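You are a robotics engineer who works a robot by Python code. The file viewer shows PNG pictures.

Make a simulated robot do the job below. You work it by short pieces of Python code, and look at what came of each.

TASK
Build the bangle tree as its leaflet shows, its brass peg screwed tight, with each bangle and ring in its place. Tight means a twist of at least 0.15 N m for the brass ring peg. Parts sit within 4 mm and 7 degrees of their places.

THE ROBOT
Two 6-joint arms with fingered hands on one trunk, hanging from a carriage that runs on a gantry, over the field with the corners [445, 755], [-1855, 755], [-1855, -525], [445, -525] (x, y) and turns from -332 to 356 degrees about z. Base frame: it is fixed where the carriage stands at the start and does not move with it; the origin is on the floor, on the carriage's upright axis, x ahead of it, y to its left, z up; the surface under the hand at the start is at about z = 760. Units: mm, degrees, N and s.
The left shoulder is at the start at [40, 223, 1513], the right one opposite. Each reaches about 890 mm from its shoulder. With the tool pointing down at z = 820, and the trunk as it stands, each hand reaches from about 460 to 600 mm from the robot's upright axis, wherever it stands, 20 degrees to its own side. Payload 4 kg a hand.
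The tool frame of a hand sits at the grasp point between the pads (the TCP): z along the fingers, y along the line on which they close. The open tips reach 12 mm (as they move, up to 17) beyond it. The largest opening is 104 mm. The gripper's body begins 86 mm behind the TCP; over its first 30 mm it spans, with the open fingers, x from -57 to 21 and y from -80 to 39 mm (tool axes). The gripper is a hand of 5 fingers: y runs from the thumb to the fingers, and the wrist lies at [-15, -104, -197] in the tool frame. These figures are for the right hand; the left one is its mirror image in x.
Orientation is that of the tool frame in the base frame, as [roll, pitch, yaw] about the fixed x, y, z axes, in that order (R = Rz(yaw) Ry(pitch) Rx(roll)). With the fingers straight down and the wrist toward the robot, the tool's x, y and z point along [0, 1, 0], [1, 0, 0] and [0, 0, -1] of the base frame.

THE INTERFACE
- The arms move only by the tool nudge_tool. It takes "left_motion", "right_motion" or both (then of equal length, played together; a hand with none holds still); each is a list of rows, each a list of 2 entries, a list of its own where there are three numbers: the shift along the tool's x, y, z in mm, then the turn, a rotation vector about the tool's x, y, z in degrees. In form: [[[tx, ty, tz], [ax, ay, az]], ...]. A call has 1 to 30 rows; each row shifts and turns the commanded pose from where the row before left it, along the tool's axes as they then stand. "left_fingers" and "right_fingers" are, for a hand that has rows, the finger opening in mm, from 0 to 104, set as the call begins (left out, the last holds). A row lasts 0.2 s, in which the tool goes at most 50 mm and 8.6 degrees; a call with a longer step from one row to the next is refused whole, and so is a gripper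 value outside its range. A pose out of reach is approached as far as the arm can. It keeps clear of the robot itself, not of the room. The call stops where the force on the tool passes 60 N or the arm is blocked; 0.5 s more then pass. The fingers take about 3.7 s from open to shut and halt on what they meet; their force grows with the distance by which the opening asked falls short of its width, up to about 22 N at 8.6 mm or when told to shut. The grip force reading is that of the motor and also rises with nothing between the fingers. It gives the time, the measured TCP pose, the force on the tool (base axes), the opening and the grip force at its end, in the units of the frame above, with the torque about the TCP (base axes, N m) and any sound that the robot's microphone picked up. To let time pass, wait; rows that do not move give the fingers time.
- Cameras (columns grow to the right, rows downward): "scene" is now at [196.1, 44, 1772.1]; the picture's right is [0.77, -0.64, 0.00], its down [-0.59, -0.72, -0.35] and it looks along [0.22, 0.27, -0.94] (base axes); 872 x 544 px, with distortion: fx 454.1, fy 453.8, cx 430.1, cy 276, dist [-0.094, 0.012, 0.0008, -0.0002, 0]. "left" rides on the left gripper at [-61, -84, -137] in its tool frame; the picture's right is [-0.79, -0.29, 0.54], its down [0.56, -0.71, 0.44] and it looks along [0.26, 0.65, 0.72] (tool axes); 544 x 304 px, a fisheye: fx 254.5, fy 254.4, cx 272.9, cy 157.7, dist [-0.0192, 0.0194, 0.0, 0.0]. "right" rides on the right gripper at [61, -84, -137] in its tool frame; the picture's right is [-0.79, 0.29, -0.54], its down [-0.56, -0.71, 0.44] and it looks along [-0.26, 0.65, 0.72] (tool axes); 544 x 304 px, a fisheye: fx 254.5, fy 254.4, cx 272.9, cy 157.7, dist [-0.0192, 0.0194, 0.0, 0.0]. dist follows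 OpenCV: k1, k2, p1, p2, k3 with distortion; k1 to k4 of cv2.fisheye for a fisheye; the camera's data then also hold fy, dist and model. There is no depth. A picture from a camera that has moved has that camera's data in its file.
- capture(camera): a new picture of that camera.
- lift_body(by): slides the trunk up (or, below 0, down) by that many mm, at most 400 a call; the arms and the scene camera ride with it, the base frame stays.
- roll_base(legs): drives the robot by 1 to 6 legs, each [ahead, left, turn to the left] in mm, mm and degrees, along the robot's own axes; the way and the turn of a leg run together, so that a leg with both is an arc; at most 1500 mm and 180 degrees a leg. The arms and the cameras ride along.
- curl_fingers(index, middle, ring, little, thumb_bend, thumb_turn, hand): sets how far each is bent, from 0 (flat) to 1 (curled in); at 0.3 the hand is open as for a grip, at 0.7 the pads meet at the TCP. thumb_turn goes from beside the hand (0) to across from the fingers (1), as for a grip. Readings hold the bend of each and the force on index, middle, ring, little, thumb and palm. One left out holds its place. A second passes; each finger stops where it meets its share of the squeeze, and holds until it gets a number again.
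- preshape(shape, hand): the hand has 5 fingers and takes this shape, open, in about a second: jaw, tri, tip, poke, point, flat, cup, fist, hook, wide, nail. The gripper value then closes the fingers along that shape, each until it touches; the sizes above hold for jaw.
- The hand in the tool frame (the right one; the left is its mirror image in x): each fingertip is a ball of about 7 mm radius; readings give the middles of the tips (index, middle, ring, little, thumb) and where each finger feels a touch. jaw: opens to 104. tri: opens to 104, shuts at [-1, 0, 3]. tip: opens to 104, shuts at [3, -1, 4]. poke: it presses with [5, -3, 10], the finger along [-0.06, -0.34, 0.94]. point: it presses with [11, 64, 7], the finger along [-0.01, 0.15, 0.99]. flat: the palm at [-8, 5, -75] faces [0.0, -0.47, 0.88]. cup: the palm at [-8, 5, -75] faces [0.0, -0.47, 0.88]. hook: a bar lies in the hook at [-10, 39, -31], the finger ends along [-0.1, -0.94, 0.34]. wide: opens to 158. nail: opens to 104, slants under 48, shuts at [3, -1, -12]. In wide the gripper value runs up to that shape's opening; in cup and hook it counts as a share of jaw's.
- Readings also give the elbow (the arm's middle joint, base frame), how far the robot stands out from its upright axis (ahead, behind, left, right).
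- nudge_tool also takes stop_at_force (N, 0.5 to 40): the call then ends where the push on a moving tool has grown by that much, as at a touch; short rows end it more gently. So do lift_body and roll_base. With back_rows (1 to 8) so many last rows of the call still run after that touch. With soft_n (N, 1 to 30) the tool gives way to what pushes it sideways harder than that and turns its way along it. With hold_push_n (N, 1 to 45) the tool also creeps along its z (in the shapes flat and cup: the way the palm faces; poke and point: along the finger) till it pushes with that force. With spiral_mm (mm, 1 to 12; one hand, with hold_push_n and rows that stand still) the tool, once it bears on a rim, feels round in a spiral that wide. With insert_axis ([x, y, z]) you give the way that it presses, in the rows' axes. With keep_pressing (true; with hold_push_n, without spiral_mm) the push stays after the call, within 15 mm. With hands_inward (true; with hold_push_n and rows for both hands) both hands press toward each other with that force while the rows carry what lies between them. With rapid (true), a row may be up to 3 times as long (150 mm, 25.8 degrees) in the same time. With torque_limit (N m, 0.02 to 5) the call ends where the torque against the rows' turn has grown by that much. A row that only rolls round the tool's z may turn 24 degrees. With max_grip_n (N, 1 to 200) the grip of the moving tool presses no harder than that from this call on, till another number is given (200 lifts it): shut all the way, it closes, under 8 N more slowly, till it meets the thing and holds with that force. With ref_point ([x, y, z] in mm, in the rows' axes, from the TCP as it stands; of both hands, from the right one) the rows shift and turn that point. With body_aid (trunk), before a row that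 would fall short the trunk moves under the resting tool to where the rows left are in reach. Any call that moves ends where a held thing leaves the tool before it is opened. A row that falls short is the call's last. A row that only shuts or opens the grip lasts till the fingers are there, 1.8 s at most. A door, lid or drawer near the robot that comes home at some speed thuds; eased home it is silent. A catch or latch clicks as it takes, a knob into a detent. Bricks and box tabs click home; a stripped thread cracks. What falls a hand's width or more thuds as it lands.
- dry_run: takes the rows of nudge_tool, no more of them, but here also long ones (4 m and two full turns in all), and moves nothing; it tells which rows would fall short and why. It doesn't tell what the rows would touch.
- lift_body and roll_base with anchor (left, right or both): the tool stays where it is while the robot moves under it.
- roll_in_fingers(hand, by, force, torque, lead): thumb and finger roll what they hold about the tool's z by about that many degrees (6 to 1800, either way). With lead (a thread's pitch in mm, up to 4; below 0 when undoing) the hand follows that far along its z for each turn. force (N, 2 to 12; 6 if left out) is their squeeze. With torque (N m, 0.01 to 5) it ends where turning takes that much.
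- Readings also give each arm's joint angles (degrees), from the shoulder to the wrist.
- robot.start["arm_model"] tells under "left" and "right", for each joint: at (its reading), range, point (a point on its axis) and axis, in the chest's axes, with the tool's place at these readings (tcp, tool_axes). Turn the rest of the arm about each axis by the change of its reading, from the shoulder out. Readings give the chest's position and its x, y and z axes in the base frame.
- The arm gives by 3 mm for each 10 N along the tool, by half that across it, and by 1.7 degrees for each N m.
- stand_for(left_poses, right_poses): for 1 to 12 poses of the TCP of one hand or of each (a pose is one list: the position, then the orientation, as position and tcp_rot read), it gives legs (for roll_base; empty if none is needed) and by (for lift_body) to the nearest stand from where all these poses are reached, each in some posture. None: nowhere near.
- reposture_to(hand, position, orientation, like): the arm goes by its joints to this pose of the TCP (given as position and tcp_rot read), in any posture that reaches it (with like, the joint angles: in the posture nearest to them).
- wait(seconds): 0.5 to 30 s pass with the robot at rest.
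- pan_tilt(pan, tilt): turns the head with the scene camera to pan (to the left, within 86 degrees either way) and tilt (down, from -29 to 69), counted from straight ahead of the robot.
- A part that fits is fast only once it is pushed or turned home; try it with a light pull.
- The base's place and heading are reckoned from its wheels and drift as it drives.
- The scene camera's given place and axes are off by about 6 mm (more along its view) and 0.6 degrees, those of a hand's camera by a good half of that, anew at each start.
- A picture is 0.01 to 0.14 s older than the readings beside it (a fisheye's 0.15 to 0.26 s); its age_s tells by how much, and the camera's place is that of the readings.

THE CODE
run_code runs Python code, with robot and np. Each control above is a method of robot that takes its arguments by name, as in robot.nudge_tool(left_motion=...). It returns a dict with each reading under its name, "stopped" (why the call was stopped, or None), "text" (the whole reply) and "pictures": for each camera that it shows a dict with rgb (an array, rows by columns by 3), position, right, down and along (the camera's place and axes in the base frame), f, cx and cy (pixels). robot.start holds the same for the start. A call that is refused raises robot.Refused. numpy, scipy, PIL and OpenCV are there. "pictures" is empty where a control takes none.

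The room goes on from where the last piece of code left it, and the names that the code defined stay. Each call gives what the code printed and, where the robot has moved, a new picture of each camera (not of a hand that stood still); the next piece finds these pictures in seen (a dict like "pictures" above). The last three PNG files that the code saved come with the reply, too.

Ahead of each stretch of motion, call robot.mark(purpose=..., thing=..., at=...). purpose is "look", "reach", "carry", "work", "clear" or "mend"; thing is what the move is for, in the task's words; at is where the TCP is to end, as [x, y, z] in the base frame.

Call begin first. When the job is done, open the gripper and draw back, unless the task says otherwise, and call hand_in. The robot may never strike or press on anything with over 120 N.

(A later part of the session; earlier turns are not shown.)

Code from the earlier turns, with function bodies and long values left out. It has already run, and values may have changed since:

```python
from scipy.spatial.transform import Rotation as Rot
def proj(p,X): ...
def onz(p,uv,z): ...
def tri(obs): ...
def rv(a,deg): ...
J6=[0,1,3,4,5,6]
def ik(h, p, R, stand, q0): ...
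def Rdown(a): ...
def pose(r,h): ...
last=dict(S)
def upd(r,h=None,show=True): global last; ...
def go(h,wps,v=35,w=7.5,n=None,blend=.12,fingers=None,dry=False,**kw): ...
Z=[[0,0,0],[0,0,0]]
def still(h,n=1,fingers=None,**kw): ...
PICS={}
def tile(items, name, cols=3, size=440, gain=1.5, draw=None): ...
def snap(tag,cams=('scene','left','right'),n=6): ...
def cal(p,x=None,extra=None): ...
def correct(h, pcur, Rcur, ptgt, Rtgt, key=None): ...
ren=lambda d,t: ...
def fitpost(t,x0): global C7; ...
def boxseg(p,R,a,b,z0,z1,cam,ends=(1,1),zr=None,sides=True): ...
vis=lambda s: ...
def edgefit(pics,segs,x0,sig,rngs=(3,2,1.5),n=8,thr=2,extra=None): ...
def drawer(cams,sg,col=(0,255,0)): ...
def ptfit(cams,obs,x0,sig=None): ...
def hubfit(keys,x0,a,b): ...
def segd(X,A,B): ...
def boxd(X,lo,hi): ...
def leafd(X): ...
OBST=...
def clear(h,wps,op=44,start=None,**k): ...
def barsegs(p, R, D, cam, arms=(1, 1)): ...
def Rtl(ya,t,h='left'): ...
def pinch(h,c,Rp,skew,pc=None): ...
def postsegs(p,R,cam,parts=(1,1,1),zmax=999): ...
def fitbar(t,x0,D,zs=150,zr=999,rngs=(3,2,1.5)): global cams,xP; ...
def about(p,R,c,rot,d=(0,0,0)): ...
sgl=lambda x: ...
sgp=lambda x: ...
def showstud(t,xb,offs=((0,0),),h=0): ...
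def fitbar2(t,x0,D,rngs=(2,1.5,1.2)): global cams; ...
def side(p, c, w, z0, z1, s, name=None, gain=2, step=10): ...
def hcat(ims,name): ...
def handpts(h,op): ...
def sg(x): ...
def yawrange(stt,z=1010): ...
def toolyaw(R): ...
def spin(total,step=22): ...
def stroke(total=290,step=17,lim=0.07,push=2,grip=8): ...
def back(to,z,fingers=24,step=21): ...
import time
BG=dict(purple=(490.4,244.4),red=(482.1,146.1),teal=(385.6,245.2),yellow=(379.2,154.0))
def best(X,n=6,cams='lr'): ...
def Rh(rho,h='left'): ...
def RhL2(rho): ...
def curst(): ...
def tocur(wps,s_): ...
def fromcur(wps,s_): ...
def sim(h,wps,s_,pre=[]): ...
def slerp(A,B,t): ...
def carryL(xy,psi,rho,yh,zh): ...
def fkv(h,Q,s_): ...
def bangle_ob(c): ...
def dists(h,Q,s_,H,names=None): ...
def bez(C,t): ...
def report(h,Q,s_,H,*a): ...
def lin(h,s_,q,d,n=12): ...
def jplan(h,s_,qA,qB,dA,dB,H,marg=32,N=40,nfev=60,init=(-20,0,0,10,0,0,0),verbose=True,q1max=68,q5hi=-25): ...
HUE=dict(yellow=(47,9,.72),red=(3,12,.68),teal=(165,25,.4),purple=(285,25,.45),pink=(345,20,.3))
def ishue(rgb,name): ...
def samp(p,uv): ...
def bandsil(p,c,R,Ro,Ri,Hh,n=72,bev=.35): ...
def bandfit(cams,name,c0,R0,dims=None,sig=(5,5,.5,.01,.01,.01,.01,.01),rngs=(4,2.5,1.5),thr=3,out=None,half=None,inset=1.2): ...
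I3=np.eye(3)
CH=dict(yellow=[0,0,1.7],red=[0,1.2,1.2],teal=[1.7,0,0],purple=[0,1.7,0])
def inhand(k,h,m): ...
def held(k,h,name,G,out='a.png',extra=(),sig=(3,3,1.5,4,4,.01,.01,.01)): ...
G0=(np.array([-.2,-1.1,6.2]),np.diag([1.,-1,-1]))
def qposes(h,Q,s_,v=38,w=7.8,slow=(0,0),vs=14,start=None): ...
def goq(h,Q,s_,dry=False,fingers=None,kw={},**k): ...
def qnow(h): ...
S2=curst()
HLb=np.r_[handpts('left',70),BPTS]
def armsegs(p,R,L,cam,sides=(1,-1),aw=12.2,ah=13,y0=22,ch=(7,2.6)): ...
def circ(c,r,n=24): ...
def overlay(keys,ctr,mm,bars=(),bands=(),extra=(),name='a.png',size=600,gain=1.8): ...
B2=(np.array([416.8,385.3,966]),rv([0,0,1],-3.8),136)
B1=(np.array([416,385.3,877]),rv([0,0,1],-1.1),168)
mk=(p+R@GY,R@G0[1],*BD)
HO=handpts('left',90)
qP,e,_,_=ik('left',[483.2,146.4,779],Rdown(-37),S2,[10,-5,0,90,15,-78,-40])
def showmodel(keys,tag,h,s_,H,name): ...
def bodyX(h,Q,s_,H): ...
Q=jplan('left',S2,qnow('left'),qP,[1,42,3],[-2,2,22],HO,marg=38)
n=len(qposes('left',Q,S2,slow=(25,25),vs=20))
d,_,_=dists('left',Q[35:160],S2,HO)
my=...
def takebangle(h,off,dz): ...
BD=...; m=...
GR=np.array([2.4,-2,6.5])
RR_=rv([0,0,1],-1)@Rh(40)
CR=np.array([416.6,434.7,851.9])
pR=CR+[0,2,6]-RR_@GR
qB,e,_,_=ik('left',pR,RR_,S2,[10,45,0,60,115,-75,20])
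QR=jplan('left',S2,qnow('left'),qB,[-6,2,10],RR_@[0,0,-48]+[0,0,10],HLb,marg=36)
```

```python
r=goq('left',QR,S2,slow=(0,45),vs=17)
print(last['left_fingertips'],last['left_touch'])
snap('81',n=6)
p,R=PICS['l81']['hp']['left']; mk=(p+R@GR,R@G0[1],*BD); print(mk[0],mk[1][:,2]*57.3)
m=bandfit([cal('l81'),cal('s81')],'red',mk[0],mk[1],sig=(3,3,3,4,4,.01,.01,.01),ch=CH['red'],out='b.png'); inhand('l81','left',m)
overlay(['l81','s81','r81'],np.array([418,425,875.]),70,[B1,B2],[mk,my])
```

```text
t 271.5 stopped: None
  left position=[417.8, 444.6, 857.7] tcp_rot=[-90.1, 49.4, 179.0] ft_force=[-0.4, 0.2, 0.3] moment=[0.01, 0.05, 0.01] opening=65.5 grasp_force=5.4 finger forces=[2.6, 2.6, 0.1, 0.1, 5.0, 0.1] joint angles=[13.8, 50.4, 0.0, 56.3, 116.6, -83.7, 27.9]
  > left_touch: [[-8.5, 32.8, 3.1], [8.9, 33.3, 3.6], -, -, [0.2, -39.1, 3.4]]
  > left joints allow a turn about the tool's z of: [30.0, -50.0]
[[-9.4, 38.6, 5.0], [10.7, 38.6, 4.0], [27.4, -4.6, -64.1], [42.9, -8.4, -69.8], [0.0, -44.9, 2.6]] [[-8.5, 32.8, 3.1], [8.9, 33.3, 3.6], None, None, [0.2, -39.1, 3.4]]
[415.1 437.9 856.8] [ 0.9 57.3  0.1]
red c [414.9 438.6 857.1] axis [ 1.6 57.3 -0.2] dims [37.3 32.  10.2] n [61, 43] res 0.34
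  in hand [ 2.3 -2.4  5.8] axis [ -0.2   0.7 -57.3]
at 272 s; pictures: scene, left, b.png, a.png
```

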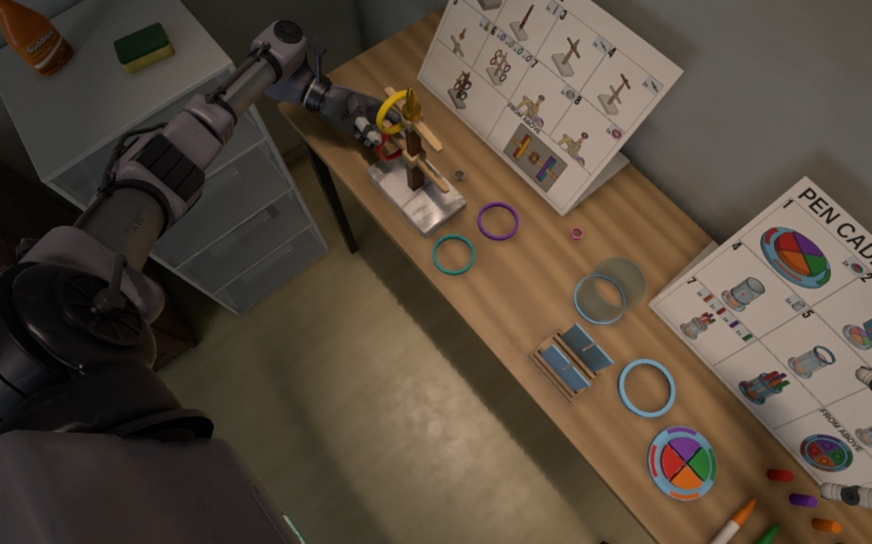

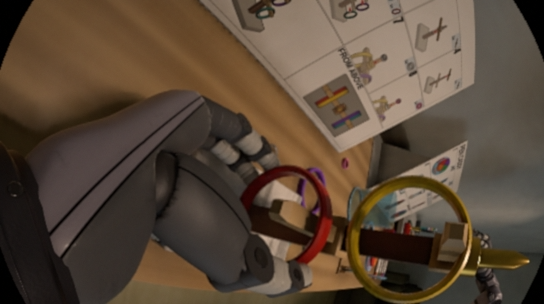

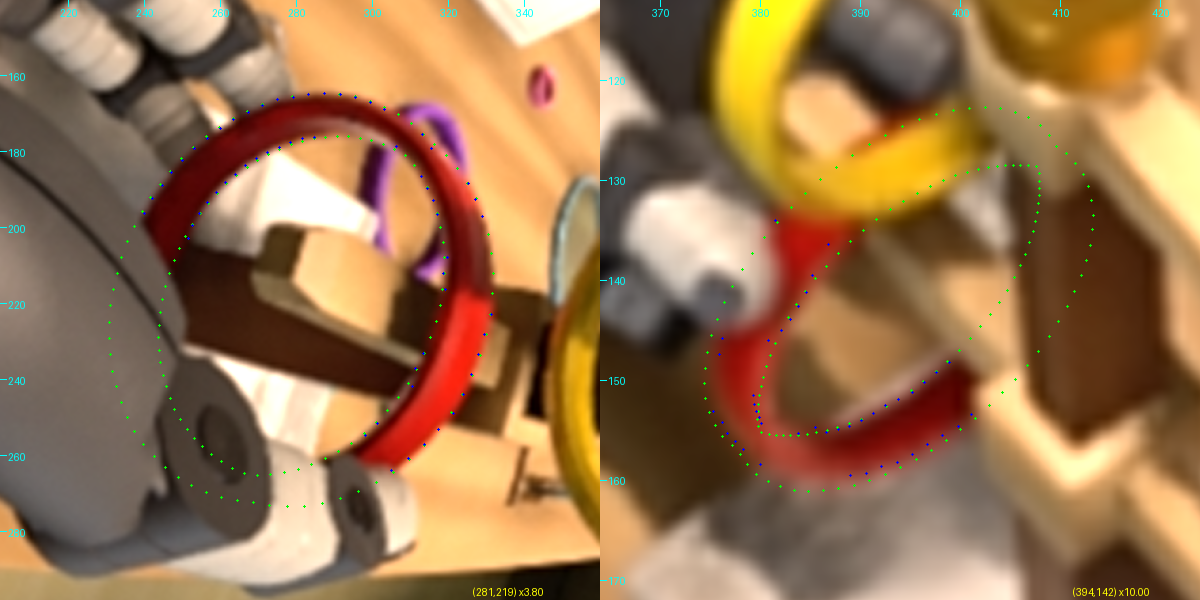

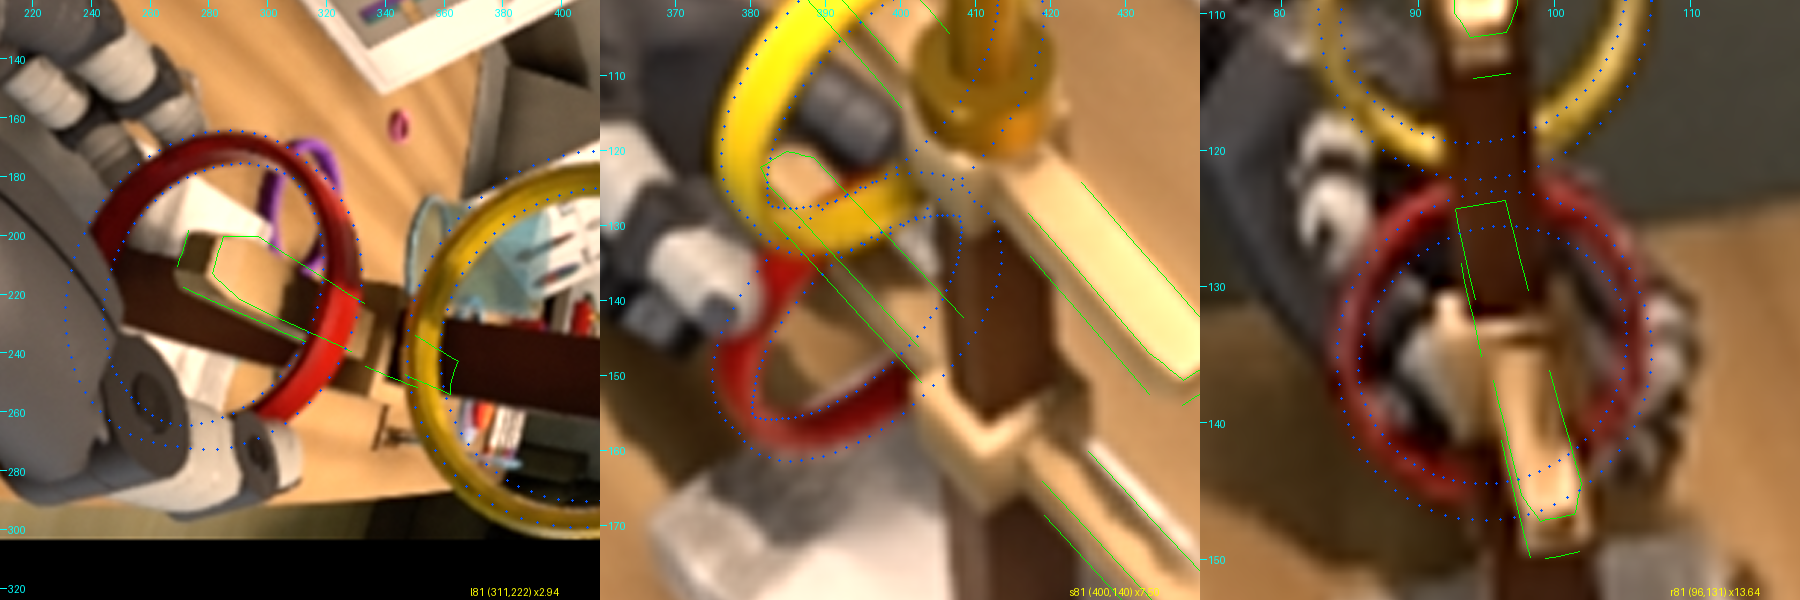

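```python
pl,Rl=pose(last,'left')
r=go('left',[(pl+[1.3,-2.8,-2.5],None),(pl+[1.7,-3.5,-5.6],None)],v=3)
print(last['left_fingertips'],last['left_touch'])
snap('82',n=6)
B1=(np.array([416,385.1,876.3]),rv([0,0,1],-1.1),168)
p,R=PICS['l82']['hp']['left']; mk=(p+R@GR,R@G0[1],*BD); print(mk[0],mk[1][:,2]*57.3)
m=bandfit([cal('l82'),cal('s82')],'red',mk[0],mk[1],sig=(3,3,3,4,4,.01,.01,.01),ch=CH['red']); inhand('l82','left',m)
overlay(['l82','s82','r82'],np.array([418,425,875.]),70,[B1,B2],[mk,my])
```

```text
t 272.6 stopped: None
  left position=[419.7, 440.1, 852.4] tcp_rot=[-90.1, 49.4, 178.9] ft_force=[0.4, 0.6, -0.1] moment=[0.02, 0.0, -0.03] opening=65.5 grasp_force=5.4 finger forces=[2.7, 2.6, 0.0, 0.0, 5.1, 0.0] joint angles=[14.1, 49.7, 0.0, 55.9, 115.9, -83.7, 27.6]
  > left_touch: [[-7.7, 32.5, 4.2], [9.0, 33.1, 4.1], -, -, [1.0, -39.4, 1.8]]
  > left joints allow a turn about the tool's z of: [30.0, -50.0]
[[-9.4, 38.6, 5.0], [10.7, 38.6, 4.0], [27.4, -4.6, -64.1], [42.9, -8.4, -69.8], [0.0, -44.9, 2.6]] [[-7.7, 32.5, 4.2], [9.0, 33.1, 4.1], None, None, [1.0, -39.4, 1.8]]
[416.5 434.1 851.9] [ 1.  57.3  0.1]
red c [416.  435.1 852.4] axis [ 1.9 57.3  0.4] dims [37.3 32.  10.2] n [63, 44] res 0.32
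  in hand [ 2.3 -2.6  5.5] axis [ -0.8   0.5 -57.3]
at 273 s; pictures: scene, left, a.png
```

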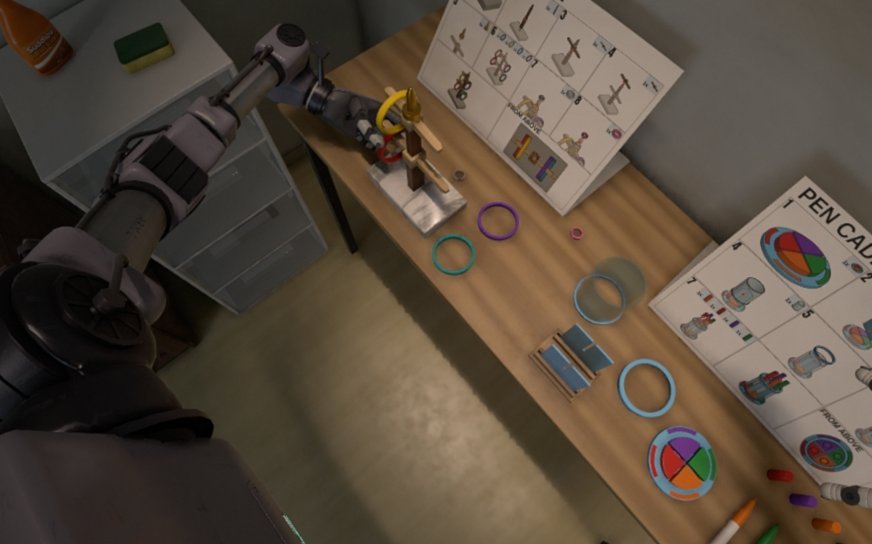

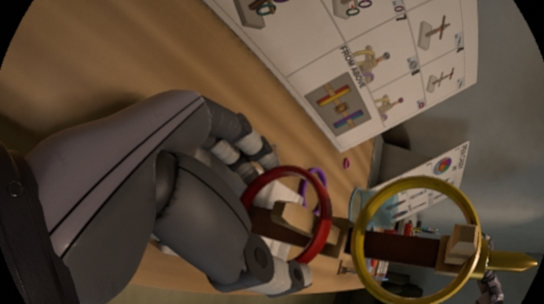

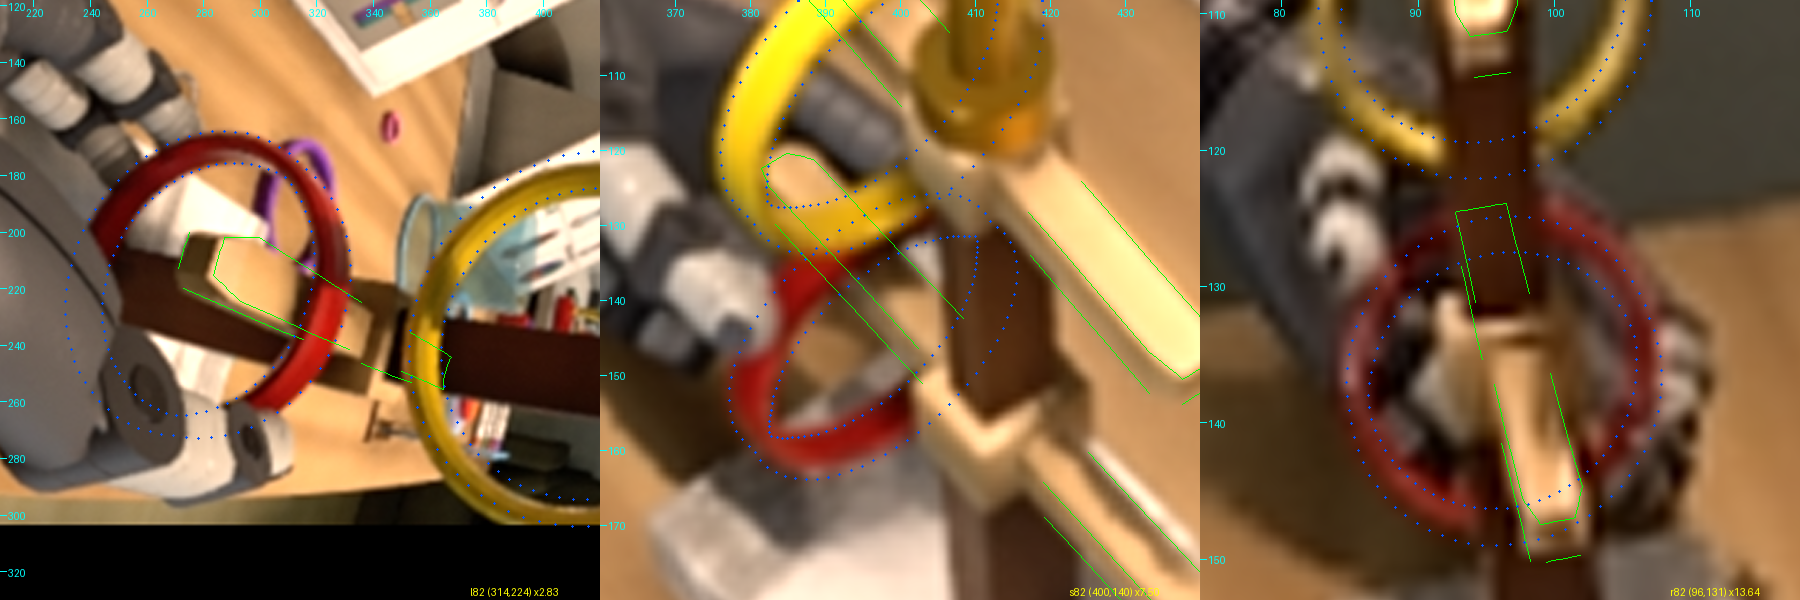

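```python
robot.mark(purpose='clear',thing='red bangle',at=[420,500,860])
pl,Rl=pose(last,'left')
r=upd(robot.nudge_tool(left_motion=[[[float(x) for x in Rl.T@[0,0,-1.2]],[0,0,0]],Z,Z],left_fingers=85),'left')
print(last['left_fingertips'],last['left_finger forces'])
snap('83',n=6)
mr=bandfit([cal('l83'),cal('s83')],'red',mk[0],mk[1],sig=(3,3,3,4,4,.01,.01,.01),ch=CH['red']); inhand('l83','left',mr)
my=bandfit([cal('l83'),cal('s83')],'yellow',my[0],my[1],sig=(3,3,3,4,4,.01,.01,.01),ch=CH['yellow'])
overlay(['l83','s83','r83'],np.array([418,425,905.]),100,[B1,B2],[mr,my])
for nme in ('purple','teal'):
    for k in ('s83','l70','l73'):
        try: print(k,end=' '); bandfit([cal(k)],nme,[*BG[nme],765],I3,sig=(5,5,.01,.01,.01,.3,.3,.3),ch=CH[nme])
        except Exception as e: print(e)
its=[]
for xy in ((498.7,361.8),(584.6,137.2)):
    b=best([*xy,764],9); print(b)
    for d,k,uv in b: its.append((k,uv[0],uv[1],int(24*254/d)))
tile(its,'b.png',6,300,1.8)
```

```text
t 273.7 stopped: None
  left position=[419.2, 439.6, 852.1] tcp_rot=[-90.1, 49.4, 178.9] ft_force=[0.2, 0.0, 1.0] moment=[0.01, -0.01, 0.0] opening=81.3 grasp_force=0.0 finger forces=[0.1, 0.1, 0.0, 0.1, 0.0, 0.1] joint angles=[14.2, 49.5, 0.0, 55.6, 115.7, -83.7, 27.4]
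  > left_mean force: [-0.16, 0.06, -0.05]
  > right_mean force: [-0.07, 0.24, 0.15]
  > left joints allow a turn about the tool's z of: [30.0, -50.0]
[[-9.9, 46.6, 3.8], [9.6, 47.1, 3.3], [28.1, -6.1, -62.1], [42.5, -8.5, -67.5], [1.3, -50.6, 2.7]] [0.1, 0.1, 0.0, 0.1, 0.0, 0.1]
red c [415.1 434.7 850.4] axis [-0.2 57.3 -0.1] dims [37.3 32.  10.2] n [64, 54] res 0.28
  in hand [ 3.4 -2.7  5.5] axis [  0.8  -0.7 -57.3]
yellow c [419.5 423.9 941.5] axis [ 4.7 57.   2.9] dims [37.3 32.  10.2] n [46, 58] res 0.35
s83 purple c [490.8 244.6 765. ] axis [-0.  -0.  57.3] dims [37.1 31.9  9.9] n [54] res 0.17
l70 purple c [492. 246. 765.] axis [-0.   0.  57.3] dims [37.4 31.9 10.2] n [11] res 0.22
l73 purple c [490.7 245.1 765. ] axis [ 0.  -0.  57.3] dims [36.9 32.4 10.2] n [33] res 0.18
s83 teal c [386.5 245.4 765. ] axis [ 0.  -0.  57.3] dims [36.9 31.9 10. ] n [74] res 0.19
l70 teal c [386.8 246.3 765. ] axis [ 0.   0.  57.3] dims [37.  31.4 10. ] n [64] res 0.2
l73 teal c [385.1 246.3 765. ] axis [-0.  -0.  57.3] dims [37.  32.3 10.1] n [14] res 0.09
[(229, 'l49', array([347.,  84.])), (229, 'l50', array([347.,  84.])), (248, 'l22', array([371., 189.])), (249, 'l9', array([385., 188.])), (249, 'l10', array([384., 188.])), (249, 'l11', array([384., 188.])), (250, 'l12', array([386., 186.])), (252, 'l21', array([379., 184.])), (253, 'l14', array([405., 177.]))]
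[(249, 'l79', array([207., 166.])), (251, 'l78', array([213., 166.])), (261, 'l80', array([222., 175.])), (335, 'l72', array([155., 172.])), (336, 'l73', array([154., 171.])), (342, 'r0', array([143., 248.])), (347, 'l74', array([168., 178.])), (381, 'r1', array([243., 258.])), (387, 'r22', array([293., 260.]))]
at 274 s; pictures: scene, left, a.png, b.png
```

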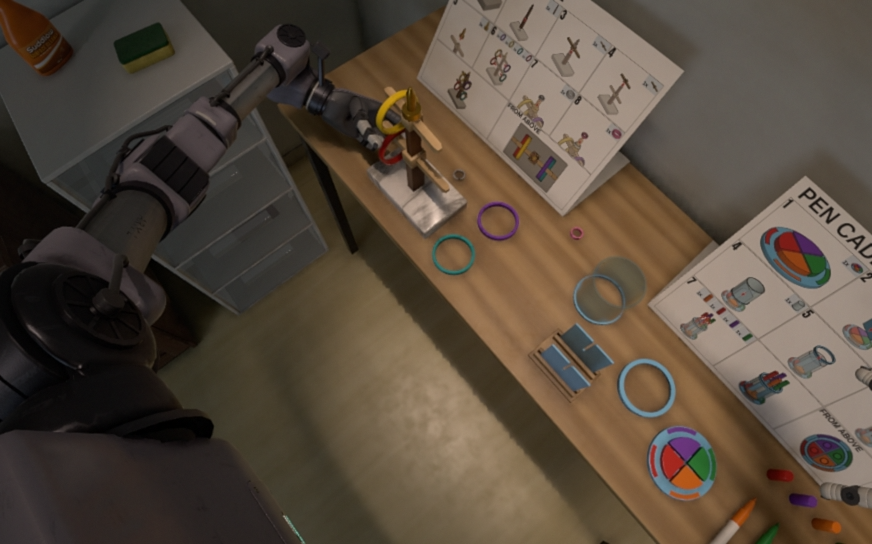

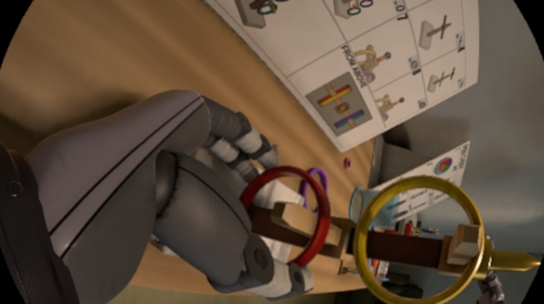

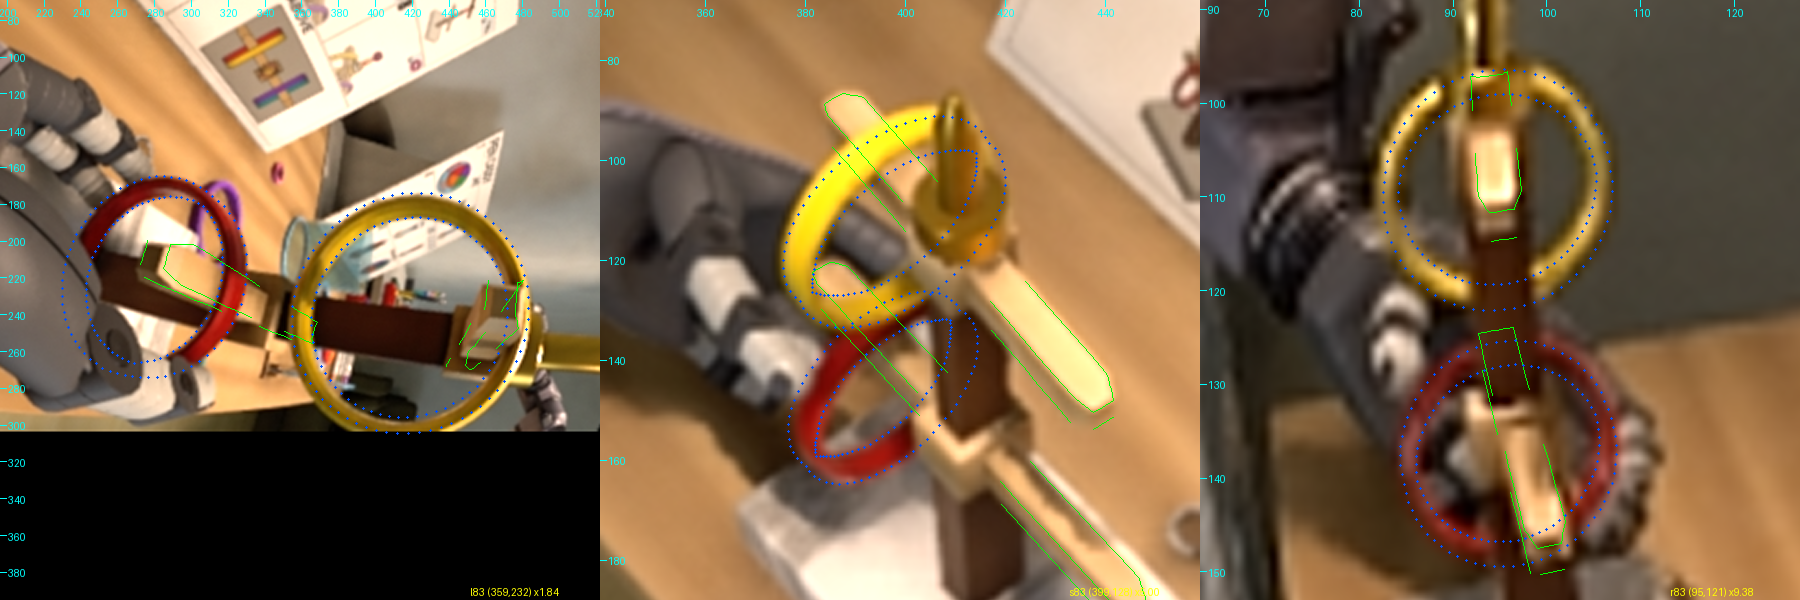

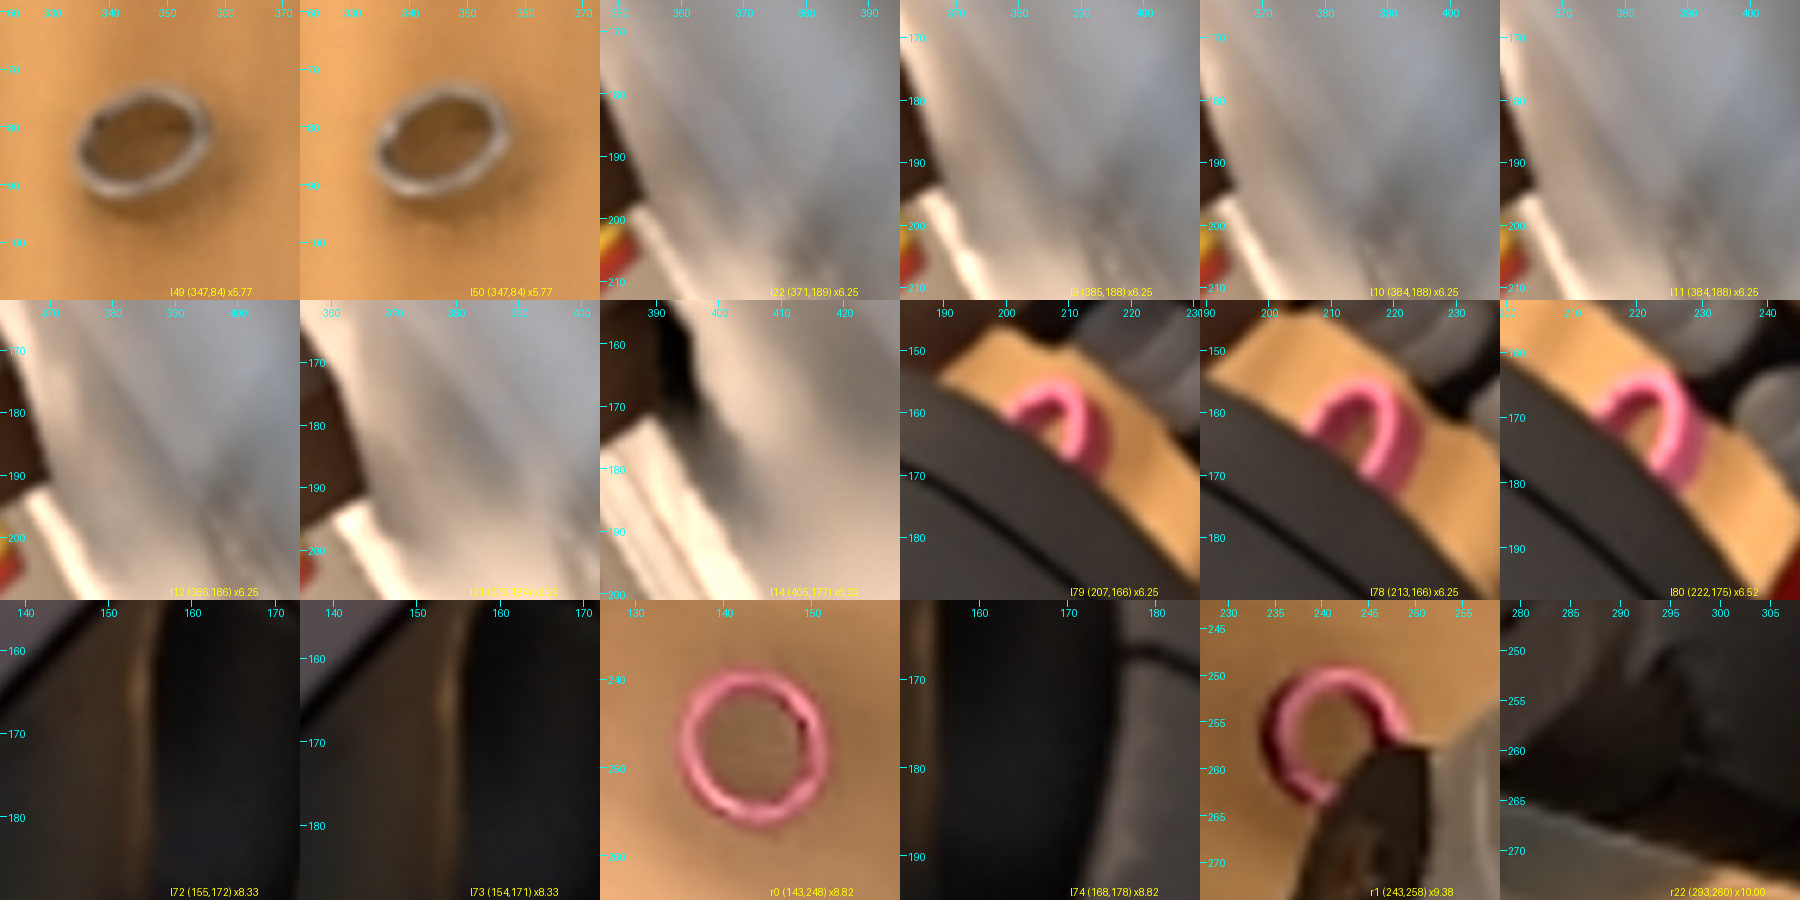

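```python
CH['pink']=[0,1.7,0]; HUE['pink']=(348,22,.3)
for k in ('l78','l79','l80','r1','r22','s83','l75','l81','r70'):
    try:
        c=cal(k); uv=proj(c,[584.6,137.2,764])[0]; g=np.mgrid[-14:15,-14:15].reshape(2,-1).T+uv; ok=ishue(samp(c,g),'pink'); X=onz(c,g[ok].mean(0),764)[0] if k not in('l78','l79','l80','r1') else [584.6,137.2,764]
        print(k,end=' '); bandfit([c],'pink',X,I3,dims=[11.3,8.8,8],sig=(5,5,.01,.01,.01,1,1,2),ch=(.8,1,1),inset=.8,rngs=(2.5,1.5,1.2))
    except Exception as e: print(e)
tile([('s83',572,360,48),('r83',135,275,40),('l71',335,75,70),('l70',335,48,60),('s70',548,408,35),('r70',150,275,40)],'a.png',3,600,2)
```

```text
l78 pink c [583.2 137.2 764. ] axis [-0.  -0.  57.3] dims [11.   8.9  9.1] n [56] res 0.08
l79 pink c [585.3 139.2 764. ] axis [-0.  -0.  57.3] dims [12.5  9.2  8.2] n [41] res 0.1
l80 pink c [586.2 137.6 764. ] axis [-0.  -0.  57.3] dims [11.1  8.6  5.4] n [32] res 0.09
r1 pink c [585.9 138.3 764. ] axis [-0.  -0.  57.3] dims [11.3  8.2  3.1] n [92] res 0.1
r22 pink c [nan nan nan] axis [ 0.   0.  57.3] dims [11.3  8.8  8. ] n [0] res nan
s83 pink c [585.1 137.3 764. ] axis [ 0.   0.  57.3] dims [8.4 7.6 7.6] n [97] res 0.13
l75 pink c [581.6 137.1 764. ] axis [-0.  -0.  57.3] dims [9.  8.3 2.9] n [61] res 0.1
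l81 pink c [580.9 140.4 764. ] axis [ 0.  -0.  57.3] dims [8.3 6.1 9. ] n [61] res 0.18
r70 pink c [583.8 136.  764. ] axis [-0.  -0.  57.3] dims [10.3  9.4  7.1] n [46] res 0.07
at 274 s; pictures: a.png
```

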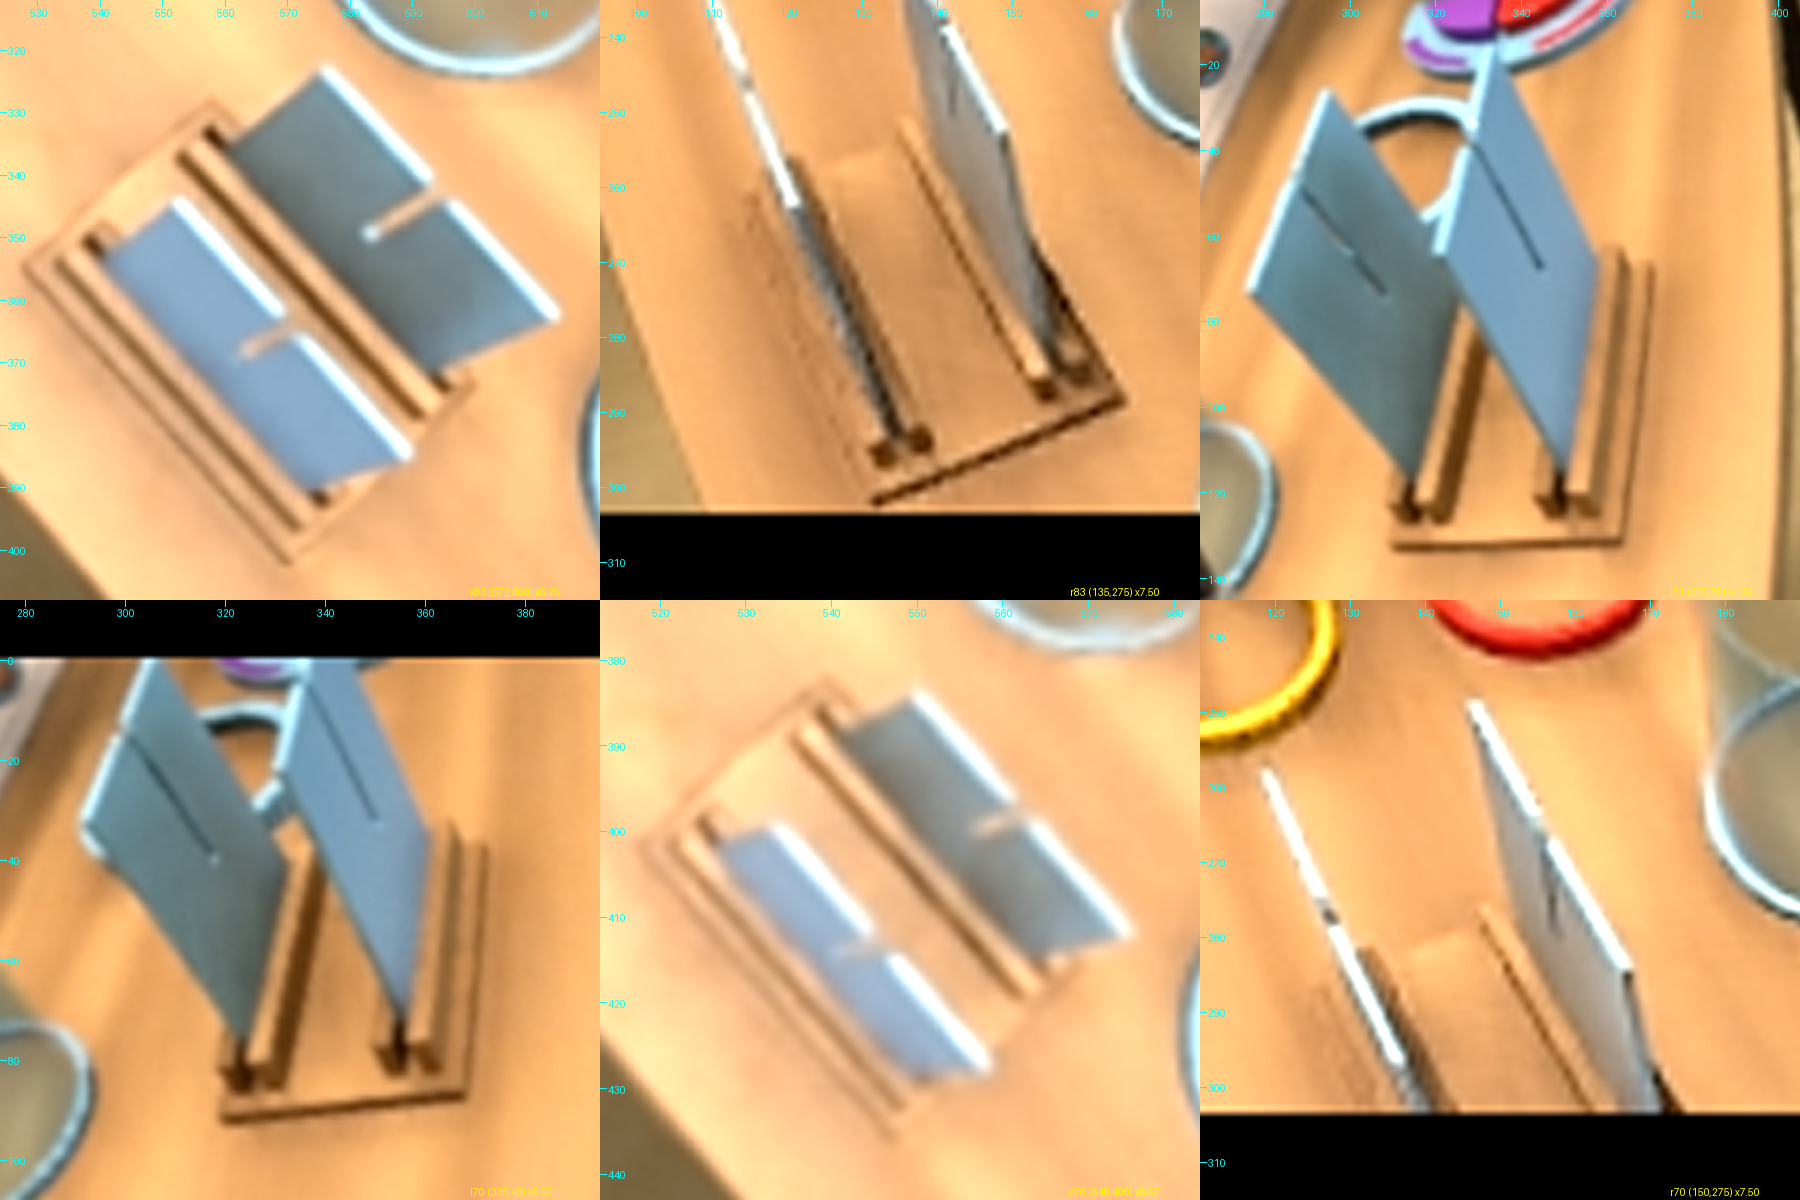

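```python
print(tri([(cal('s83'),(552.3,344.2)),(cal('l71'),(320.8,63.7)),(cal('r70'),(119,258))]),tri([(cal('s83'),(575.6,323)),(cal('l71'),(277.2,72.2)),(cal('r70'),(146.5,249.2))]))
OBST['caddy']=lambda X:np.minimum(boxd(X,[358,-62,760],[422,26,852]),np.hypot(np.maximum(np.hypot(X[:,0]-525.5,X[:,1]-25)-47,0),np.maximum(X[:,2]-856,0)))
OBST['red']=bangle_ob([416.3,434.7,851]); 
OB4=dict(pur=bangle_ob([414.2,345.7,941]),teal=bangle_ob([415,335.6,851]))
def hp_(h,op,shape):
    k=h+'_shape'; o=last[k]; last[k]=shape; H=handpts(h,op); last[k]=o; return H
def chk(h,P,R,s_,q0,H,tag=''):
    q,e,m,pts=ik(h,P,R,s_,q0); d,_,_=dists(h,q,s_,H)
    print('  ',tag,q.round(),'e',round(e),'m',round(m),{n:(round(v.min()),int(v.argmin())) for n,v in d.items() if v.min()<45 and n!='table'}); return q
HR=hp_('right',88,'tri'); HN=hp_('right',34,'tri')
for s_ in ((0,420,0,1380),(20,300,15,1400),(-35,330,0,1340)):
    print(s_)
    for k in OB4: OBST.pop(k,None)
    chk('right',[490.8,244.6,772],Rdown(40),s_,[10,10,0,80,20,-70,-30],HR,'purple')
    chk('right',[414,339,941],Rh(47,'right'),s_,[10,20,0,80,110,-70,20],HR,'hangP')
    chk('right',[414,290,955],Rh(47,'right'),s_,[10,20,0,80,110,-70,20],HR,'preP')
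    OBST['pur']=OB4['pur']
    chk('right',[386.3,245.5,772],Rdown(12),s_,[10,10,0,80,20,-70,-30],HR,'teal')
    chk('right',[415,329,851],Rh(40,'right'),s_,[10,20,0,80,110,-70,20],HR,'hangT')
    chk('right',[415,275,865],Rh(40,'right'),s_,[10,20,0,80,110,-70,20],HR,'preT')
    OBST['teal']=OB4['teal']
    for psi in (85,100,115,130): chk('right',[498.7,361.8,772],Rdown(psi),s_,[30,0,0,50,30,-90,-100],HN,'silver%d'%psi)
    for psi in (45,90): chk('right',[416,385,1050],Rdown(psi),s_,[20,0,0,90,30,-100,-70],HN,'peg%d'%psi)
    for psi in (45,90): chk('right',[584.6,137.2,772],Rdown(psi),s_,[30,10,0,50,30,-80,-70],HN,'pink%d'%psi)
for k in OB4: OBST.pop(k,None)
```

```text
(array([377.3,  22.2, 860.1]), [0.5, 0.6, 0.2]) (array([425.4,  21.9, 859.6]), [1.1, 0.7, 0.6])
(0, 420, 0, 1380)
   purple [  7.  -3.   0.  80.  23. -60. -47.] e 0 m 20 {'leaf': (45, 6), 'bar1': (39, 33), 'bar2': (41, 33)}
   hangP [-10.   5.   0. 109.  62. -69.  63.] e 0 m 28 {'post': (28, 5), 'bar1': (14, 16), 'bar2': (20, 18), 'peg': (42, 18), 'hubs': (25, 5)}
   preP [-10.  15.   0. 111.  71. -66.  66.] e 0 m 33 {'bar1': (28, 5), 'bar2': (33, 18)}
   teal [-14. -13.   0.  98.  -1. -48. -19.] e 0 m 10 {'base': (26, 1), 'bar1': (29, 4)}
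   hangT [ -6.   6.   0.  88.  75. -59.  38.] e 0 m 29 {'post': (40, 5), 'base': (10, 6), 'bar1': (24, 18), 'hubs': (40, 18), 'pur': (24, 18)}
   preT [ -7.  15.   0.  90.  83. -60.  39.] e 0 m 38 {'base': (36, 5), 'caddy': (34, 27), 'bar1': (34, 18)}
   silver85 [ 25. -12.   0.  56.  27. -76. -86.] e 0 m 11 {'post': (20, 32), 'base': (19, 0), 'bar1': (8, 25), 'bar2': (-32, 32), 'peg': (26, 32), 'hubs': (18, 32), 'red': (36, 3), 'pur': (-13, 32), 'teal': (26, 21)}
   silver100 [  32.  -11.    0.   43.   28.  -80. -100.] e 0 m 12 {'post': (26, 32), 'base': (8, 1), 'bar1': (28, 25), 'bar2': (-9, 32), 'peg': (33, 32), 'hubs': (21, 32), 'red': (29, 3), 'pur': (-9, 32), 'teal': (37, 21)}
   silver115 [  47.  -11.    0.   16.   28.  -76. -116.] e 1 m 12 {'post': (31, 2), 'base': (-2, 1), 'bar1': (43, 4), 'bar2': (19, 32), 'peg': (39, 31), 'hubs': (28, 32), 'red': (24, 2), 'pur': (7, 32), 'teal': (37, 4)}
   silver130 [  47.  -13.    0.   15.   23.  -80. -126.] e 15 m 10 {'post': (10, 2), 'base': (-6, 1), 'bar1': (27, 4), 'bar2': (19, 32), 'peg': (26, 31), 'hubs': (17, 32), 'red': (18, 7), 'pur': (6, 32), 'teal': (24, 4)}
   peg45 [  10.  -23.    0.  124.   16. -111.  -38.] e 59 m 0 {'post': (42, 0), 'peg': (14, 0)}
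   peg90 [  12.  -23.    0.  117.   25. -115.  -69.] e 55 m 0 {'post': (22, 0), 'bar2': (37, 18), 'peg': (9, 0), 'yel': (39, 0), 'hubs': (22, 18), 'pur': (32, 18)}
   pink45 [ 32.   9.   0.  43.  43. -56. -67.] e 0 m 32 {'leaf': (-8, 2), 'caddy': (20, 21)}
   pink90 [  48.    9.    0.   18.   43.  -70. -113.] e 34 m 16 {'leaf': (13, 15), 'caddy': (20, 21)}
(20, 300, 15, 1400)
   purple [ -3.  -7.   0.  86.  12. -50. -32.] e 0 m 16 {'leaf': (45, 6), 'bar1': (40, 33)}
   hangP [-20.  -6.   0. 114.  50. -57.  64.] e 0 m 17 {'post': (28, 5), 'bar1': (14, 16), 'bar2': (20, 18), 'peg': (42, 18), 'hubs': (25, 5)}
   preP [-23.   5.   0. 119.  57. -54.  69.] e 0 m 25 {'bar1': (28, 5), 'bar2': (33, 18)}
   teal [-21. -21.   0.  94. -22. -35.   3.] e 0 m 2 {'base': (26, 1), 'bar1': (29, 4)}
   hangT [-17.  -0.   0.  94.  70. -44.  39.] e 0 m 23 {'post': (40, 5), 'base': (10, 6), 'bar1': (24, 18), 'hubs': (40, 18), 'pur': (24, 18)}
   preT [-20.   8.   0.  98.  77. -43.  41.] e 0 m 31 {'base': (36, 5), 'caddy': (34, 27), 'bar1': (34, 18)}
   silver85 [ 16. -12.   0.  65.  24. -68. -75.] e 0 m 11 {'post': (25, 33), 'base': (19, 0), 'bar1': (8, 25), 'bar2': (-19, 32), 'peg': (36, 33), 'hubs': (19, 33), 'red': (36, 3), 'pur': (-19, 33), 'teal': (22, 33)}
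   silver100 [ 21. -11.   0.  57.  27. -74. -88.] e 0 m 12 {'post': (39, 32), 'base': (8, 1), 'bar1': (28, 25), 'bar2': (-8, 32), 'hubs': (35, 33), 'red': (29, 3), 'pur': (-1, 33), 'teal': (37, 21)}
   silver115 [  29.  -11.    0.   45.   28.  -79. -101.] e 0 m 12 {'post': (32, 2), 'base': (-1, 1), 'bar1': (44, 4), 'bar2': (9, 32), 'hubs': (35, 4), 'red': (24, 2), 'pur': (5, 32), 'teal': (37, 4)}
   silver130 [  40.  -11.    0.   23.   27.  -78. -116.] e 0 m 12 {'post': (19, 2), 'base': (-9, 1), 'bar1': (40, 4), 'bar2': (31, 32), 'hubs': (30, 4), 'red': (25, 7), 'pur': (16, 32), 'teal': (29, 4)}
   peg45 [   5.  -23.    0.  125.   14. -103.  -30.] e 84 m 0 {'peg': (30, 0)}
   peg90 [  10.  -23.    0.  118.   25. -115.  -59.] e 45 m 0 {'post': (32, 0), 'peg': (0, 0), 'hubs': (40, 0)}
   pink45 [ 10.  11.   0.  71.  36. -52. -44.] e 0 m 34 {'leaf': (-8, 2), 'caddy': (20, 21)}
   pink90 [ 29.  14.   0.  44.  51. -74. -96.] e 0 m 37 {'leaf': (-2, 16), 'caddy': (24, 21)}
(-35, 330, 0, 1340)
   purple [ 13. -15.   0.  77.   9. -61. -43.] e 0 m 8 {'leaf': (45, 6), 'bar1': (30, 33), 'bar2': (30, 33)}
   hangP [ -3. -15.   0. 109.  43. -78.  65.] e 0 m 8 {'post': (28, 5), 'bar1': (14, 16), 'bar2': (20, 18), 'peg': (42, 18), 'hubs': (25, 5)}
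   preP [ -3.  -5.   0. 113.  51. -78.  70.] e 0 m 18 {'bar1': (28, 5), 'bar2': (33, 18)}
   teal [ -8. -23.   0.  96.  -7. -53. -21.] e 20 m 0 {'base': (37, 1)}
   hangT [ -3.  -8.   0.  92.  57. -62.  45.] e 0 m 15 {'post': (40, 5), 'base': (10, 6), 'bar1': (24, 18), 'hubs': (40, 18), 'pur': (24, 18)}
   preT [ -4.   0.   0.  96.  63. -64.  49.] e 0 m 23 {'base': (36, 5), 'caddy': (34, 27), 'bar1': (34, 18)}
   silver85 [ 34. -20.   0.  44.  20. -70. -80.] e 0 m 3 {'post': (22, 33), 'base': (19, 0), 'bar1': (8, 25), 'bar2': (-29, 32), 'peg': (32, 33), 'hubs': (15, 33), 'red': (36, 3), 'pur': (-22, 33), 'teal': (25, 33)}
   silver100 [ 50. -18.   0.  15.  28. -67. -97.] e 0 m 5 {'post': (37, 32), 'base': (8, 1), 'bar1': (28, 25), 'bar2': (-2, 32), 'peg': (44, 32), 'hubs': (33, 32), 'red': (29, 3), 'pur': (-2, 33), 'teal': (37, 21)}
   silver115 [  51.  -19.    0.   15.   25.  -72. -108.] e 16 m 4 {'post': (21, 3), 'base': (-5, 1), 'bar1': (31, 4), 'bar2': (0, 32), 'peg': (37, 32), 'hubs': (22, 4), 'red': (19, 2), 'pur': (-3, 33), 'teal': (29, 4)}
   silver130 [  51.  -20.    0.   14.   21.  -77. -119.] e 31 m 3 {'post': (-1, 2), 'base': (-8, 0), 'bar1': (13, 4), 'bar2': (0, 32), 'peg': (26, 32), 'yel': (42, 33), 'hubs': (4, 4), 'red': (16, 7), 'pur': (-6, 33), 'teal': (18, 4)}
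   peg45 [  22.  -23.    0.  110.   25. -111.  -29.] e 108 m 0 {'peg': (42, 0)}
   peg90 [  28.  -23.    0.   99.   36. -115.  -58.] e 77 m 0 {'post': (34, 0), 'peg': (13, 0), 'hubs': (38, 0), 'pur': (42, 18)}
   pink45 [ 34.   0.   0.  48.  30. -58. -56.] e 0 m 23 {'leaf': (-8, 2), 'caddy': (20, 21)}
   pink90 [  52.    2.    0.   17.   39.  -69. -104.] e 29 m 15 {'leaf': (10, 16), 'caddy': (15, 21)}
at 274 s; pictures: none, as the robot has not moved
```

```python
OBST['caddy']=lambda X:np.minimum(boxd(X,[372,-62,760],[430,25,863]),np.hypot(np.maximum(np.hypot(X[:,0]-525.5,X[:,1]-25)-47,0),np.maximum(X[:,2]-856,0)))
_hp=handpts
def hp_(h,op,shape):
    k=h+'_shape'; o=last[k]; last[k]=shape; H=_hp(h,op); last[k]=o; H[-1,3]=48; return H
def bodyX(h,Q,s_,H):
    p,R,pts=fkv(h,Q,s_); X=np.einsum('nij,kj->nki',R,H[:,:3])+p[:,None]
    a=pts[:,4]-pts[:,3]; a/=np.linalg.norm(a,axis=1)[:,None]; w=pts[:,3]+a*((pts[:,5]-pts[:,3])*a).sum(1)[:,None]
    F=np.stack([pts[:,3]*(1-t)+w*t for t in (0,.25,.45,.58,.71,.85,1)],1)
    return np.concatenate([X,F],1),np.r_[H[:,3],[65,55,36,33,33,43,48]],p,R
HR=hp_('right',88,'tri'); HN=hp_('right',34,'tri')
def ikf(h,P,R,s_,q0,it=12):
    q=np.array(q0,float)
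    for i in range(it):
        Q=np.tile(q,(7,1)); Q[np.arange(1,7),J6]+=.01; p,Rr,_=fkv(h,Q,s_)
        E=np.c_[p-P,200*Rot.from_matrix(Rr@R.T).as_rotvec()]; e=np.linalg.norm(E[0])
        if e<.02: break
        J=(E[1:]-E[0]).T/.01; d=-np.linalg.solve(J.T@J+.02*np.eye(6),J.T@E[0]); q[J6]+=d*min(1,25/np.abs(d).max())
    return q,e
def tasks(a):
    return [('purple',[490.8,244.6,772],Rdown(a[0]),[5,10,0,80,20,-55,-20],HR,()),('hangP',[414,339,941],Rh(47,'right'),[-10,15,0,110,70,-45,40],HR,()),('preP',[414,288,955],Rh(47,'right'),[-15,20,0,115,70,-45,40],HR,()),
     ('teal',[386.3,245.5,772],Rdown(a[1]),[-10,0,0,90,0,-45,0],HR,('pur',)),('hangT',[415,329,851],Rh(42,'right'),[-10,15,0,90,90,-40,30],HR,('pur',)),('preT',[415,275,865],Rh(42,'right'),[-10,20,0,95,90,-40,30],HR,('pur',)),
     ('silver',[498.7,361.8,772],Rdown(a[2]),[20,0,0,60,30,-65,-60],HN,('pur','teal')),('peg',[416,385,1048],Rdown(a[3]),[15,0,0,115,20,-100,-30],HN,('pur','teal')),('pink',[584.6,137.2,772],Rdown(a[4]),[10,20,0,70,10,-50,10],HN,())]
def scost(x,verbose=False):
    s_=tuple(x[:4]); c=0
    for nm,P,R,q0,H,ex in tasks(x[4:]):
        for k in ex: OBST[k]=OB4[k]
        q,e=ikf('right',np.array(P,float),R,s_,q0); d,_,_=dists('right',q,s_,H)
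        for k in ex: OBST.pop(k)
        c+=e*10+max(0,-3-q[1])**2+max(0,q[1]-55)**2*.3+max(0,25-q[3])**2*.3+max(0,q[3]-134)**2+max(0,q[5]+32)**2*.5+max(0,-108-q[5])**2*2
        c+=sum(max(0,26-v.min())**2*.3 for n,v in d.items() if n!='table')
        if verbose: print('  ',nm,q.round(),round(e),{n:(round(v.min()),int(v.argmin())) for n,v in d.items() if v.min()<35 and n!='table'})
    return c
from scipy.optimize import minimize
t0=time.time()
x0=np.array([-40,220,40,1430,45,15,92,80,0.])
s=minimize(scost,x0,method='Nelder-Mead',options=dict(maxfev=700,initial_simplex=np.r_[[x0],x0+np.diag([40,40,8,30,10,10,5,15,10])]))
print(s.x,s.fun,time.time()-t0); scost(s.x,True)
```

```text
[ -67.   383.7   25.8 1446.9   44.4    9.4   96.4   98.1  -27.8] 291.6561799937414 10.662710189819336
   purple [  2.  16.   0.  69.  41. -40. -38.] 0 {}
   hangP [-20.  25.   0. 100.  83. -34.  61.] 0 {'post': (28, 5), 'bar1': (14, 16), 'bar2': (20, 18), 'hubs': (25, 5)}
   preP [-25.  36.   0. 101.  98. -30.  55.] 0 {'bar1': (28, 5), 'bar2': (35, 18)}
   teal [-17.   3.   0.  82. -15. -30.  29.] 0 {'base': (28, 1), 'bar1': (30, 4)}
   hangT [-10.  22.   0.  73. 109. -38.  23.] 0 {'base': (8, 6), 'bar1': (23, 18), 'pur': (22, 18)}
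   preT [-14.  29.   0.  73. 119. -40.  19.] 0 {'base': (35, 5), 'caddy': (33, 34), 'bar1': (34, 18)}
   silver [  36.    9.    0.   23.   52.  -61. -103.] 0 {'base': (11, 1), 'bar1': (23, 25), 'bar2': (21, 33), 'red': (30, 3), 'pur': (24, 34), 'teal': (35, 21)}
   peg [   9.   10.    0.  117.   48. -106.  -51.] 0 {'peg': (14, 0)}
   pink [ 18.  15.   0.  34. -28. -31.  73.] 0 {'leaf': (30, 18), 'caddy': (21, 14)}
at 274 s; pictures: none, as the robot has not moved
```

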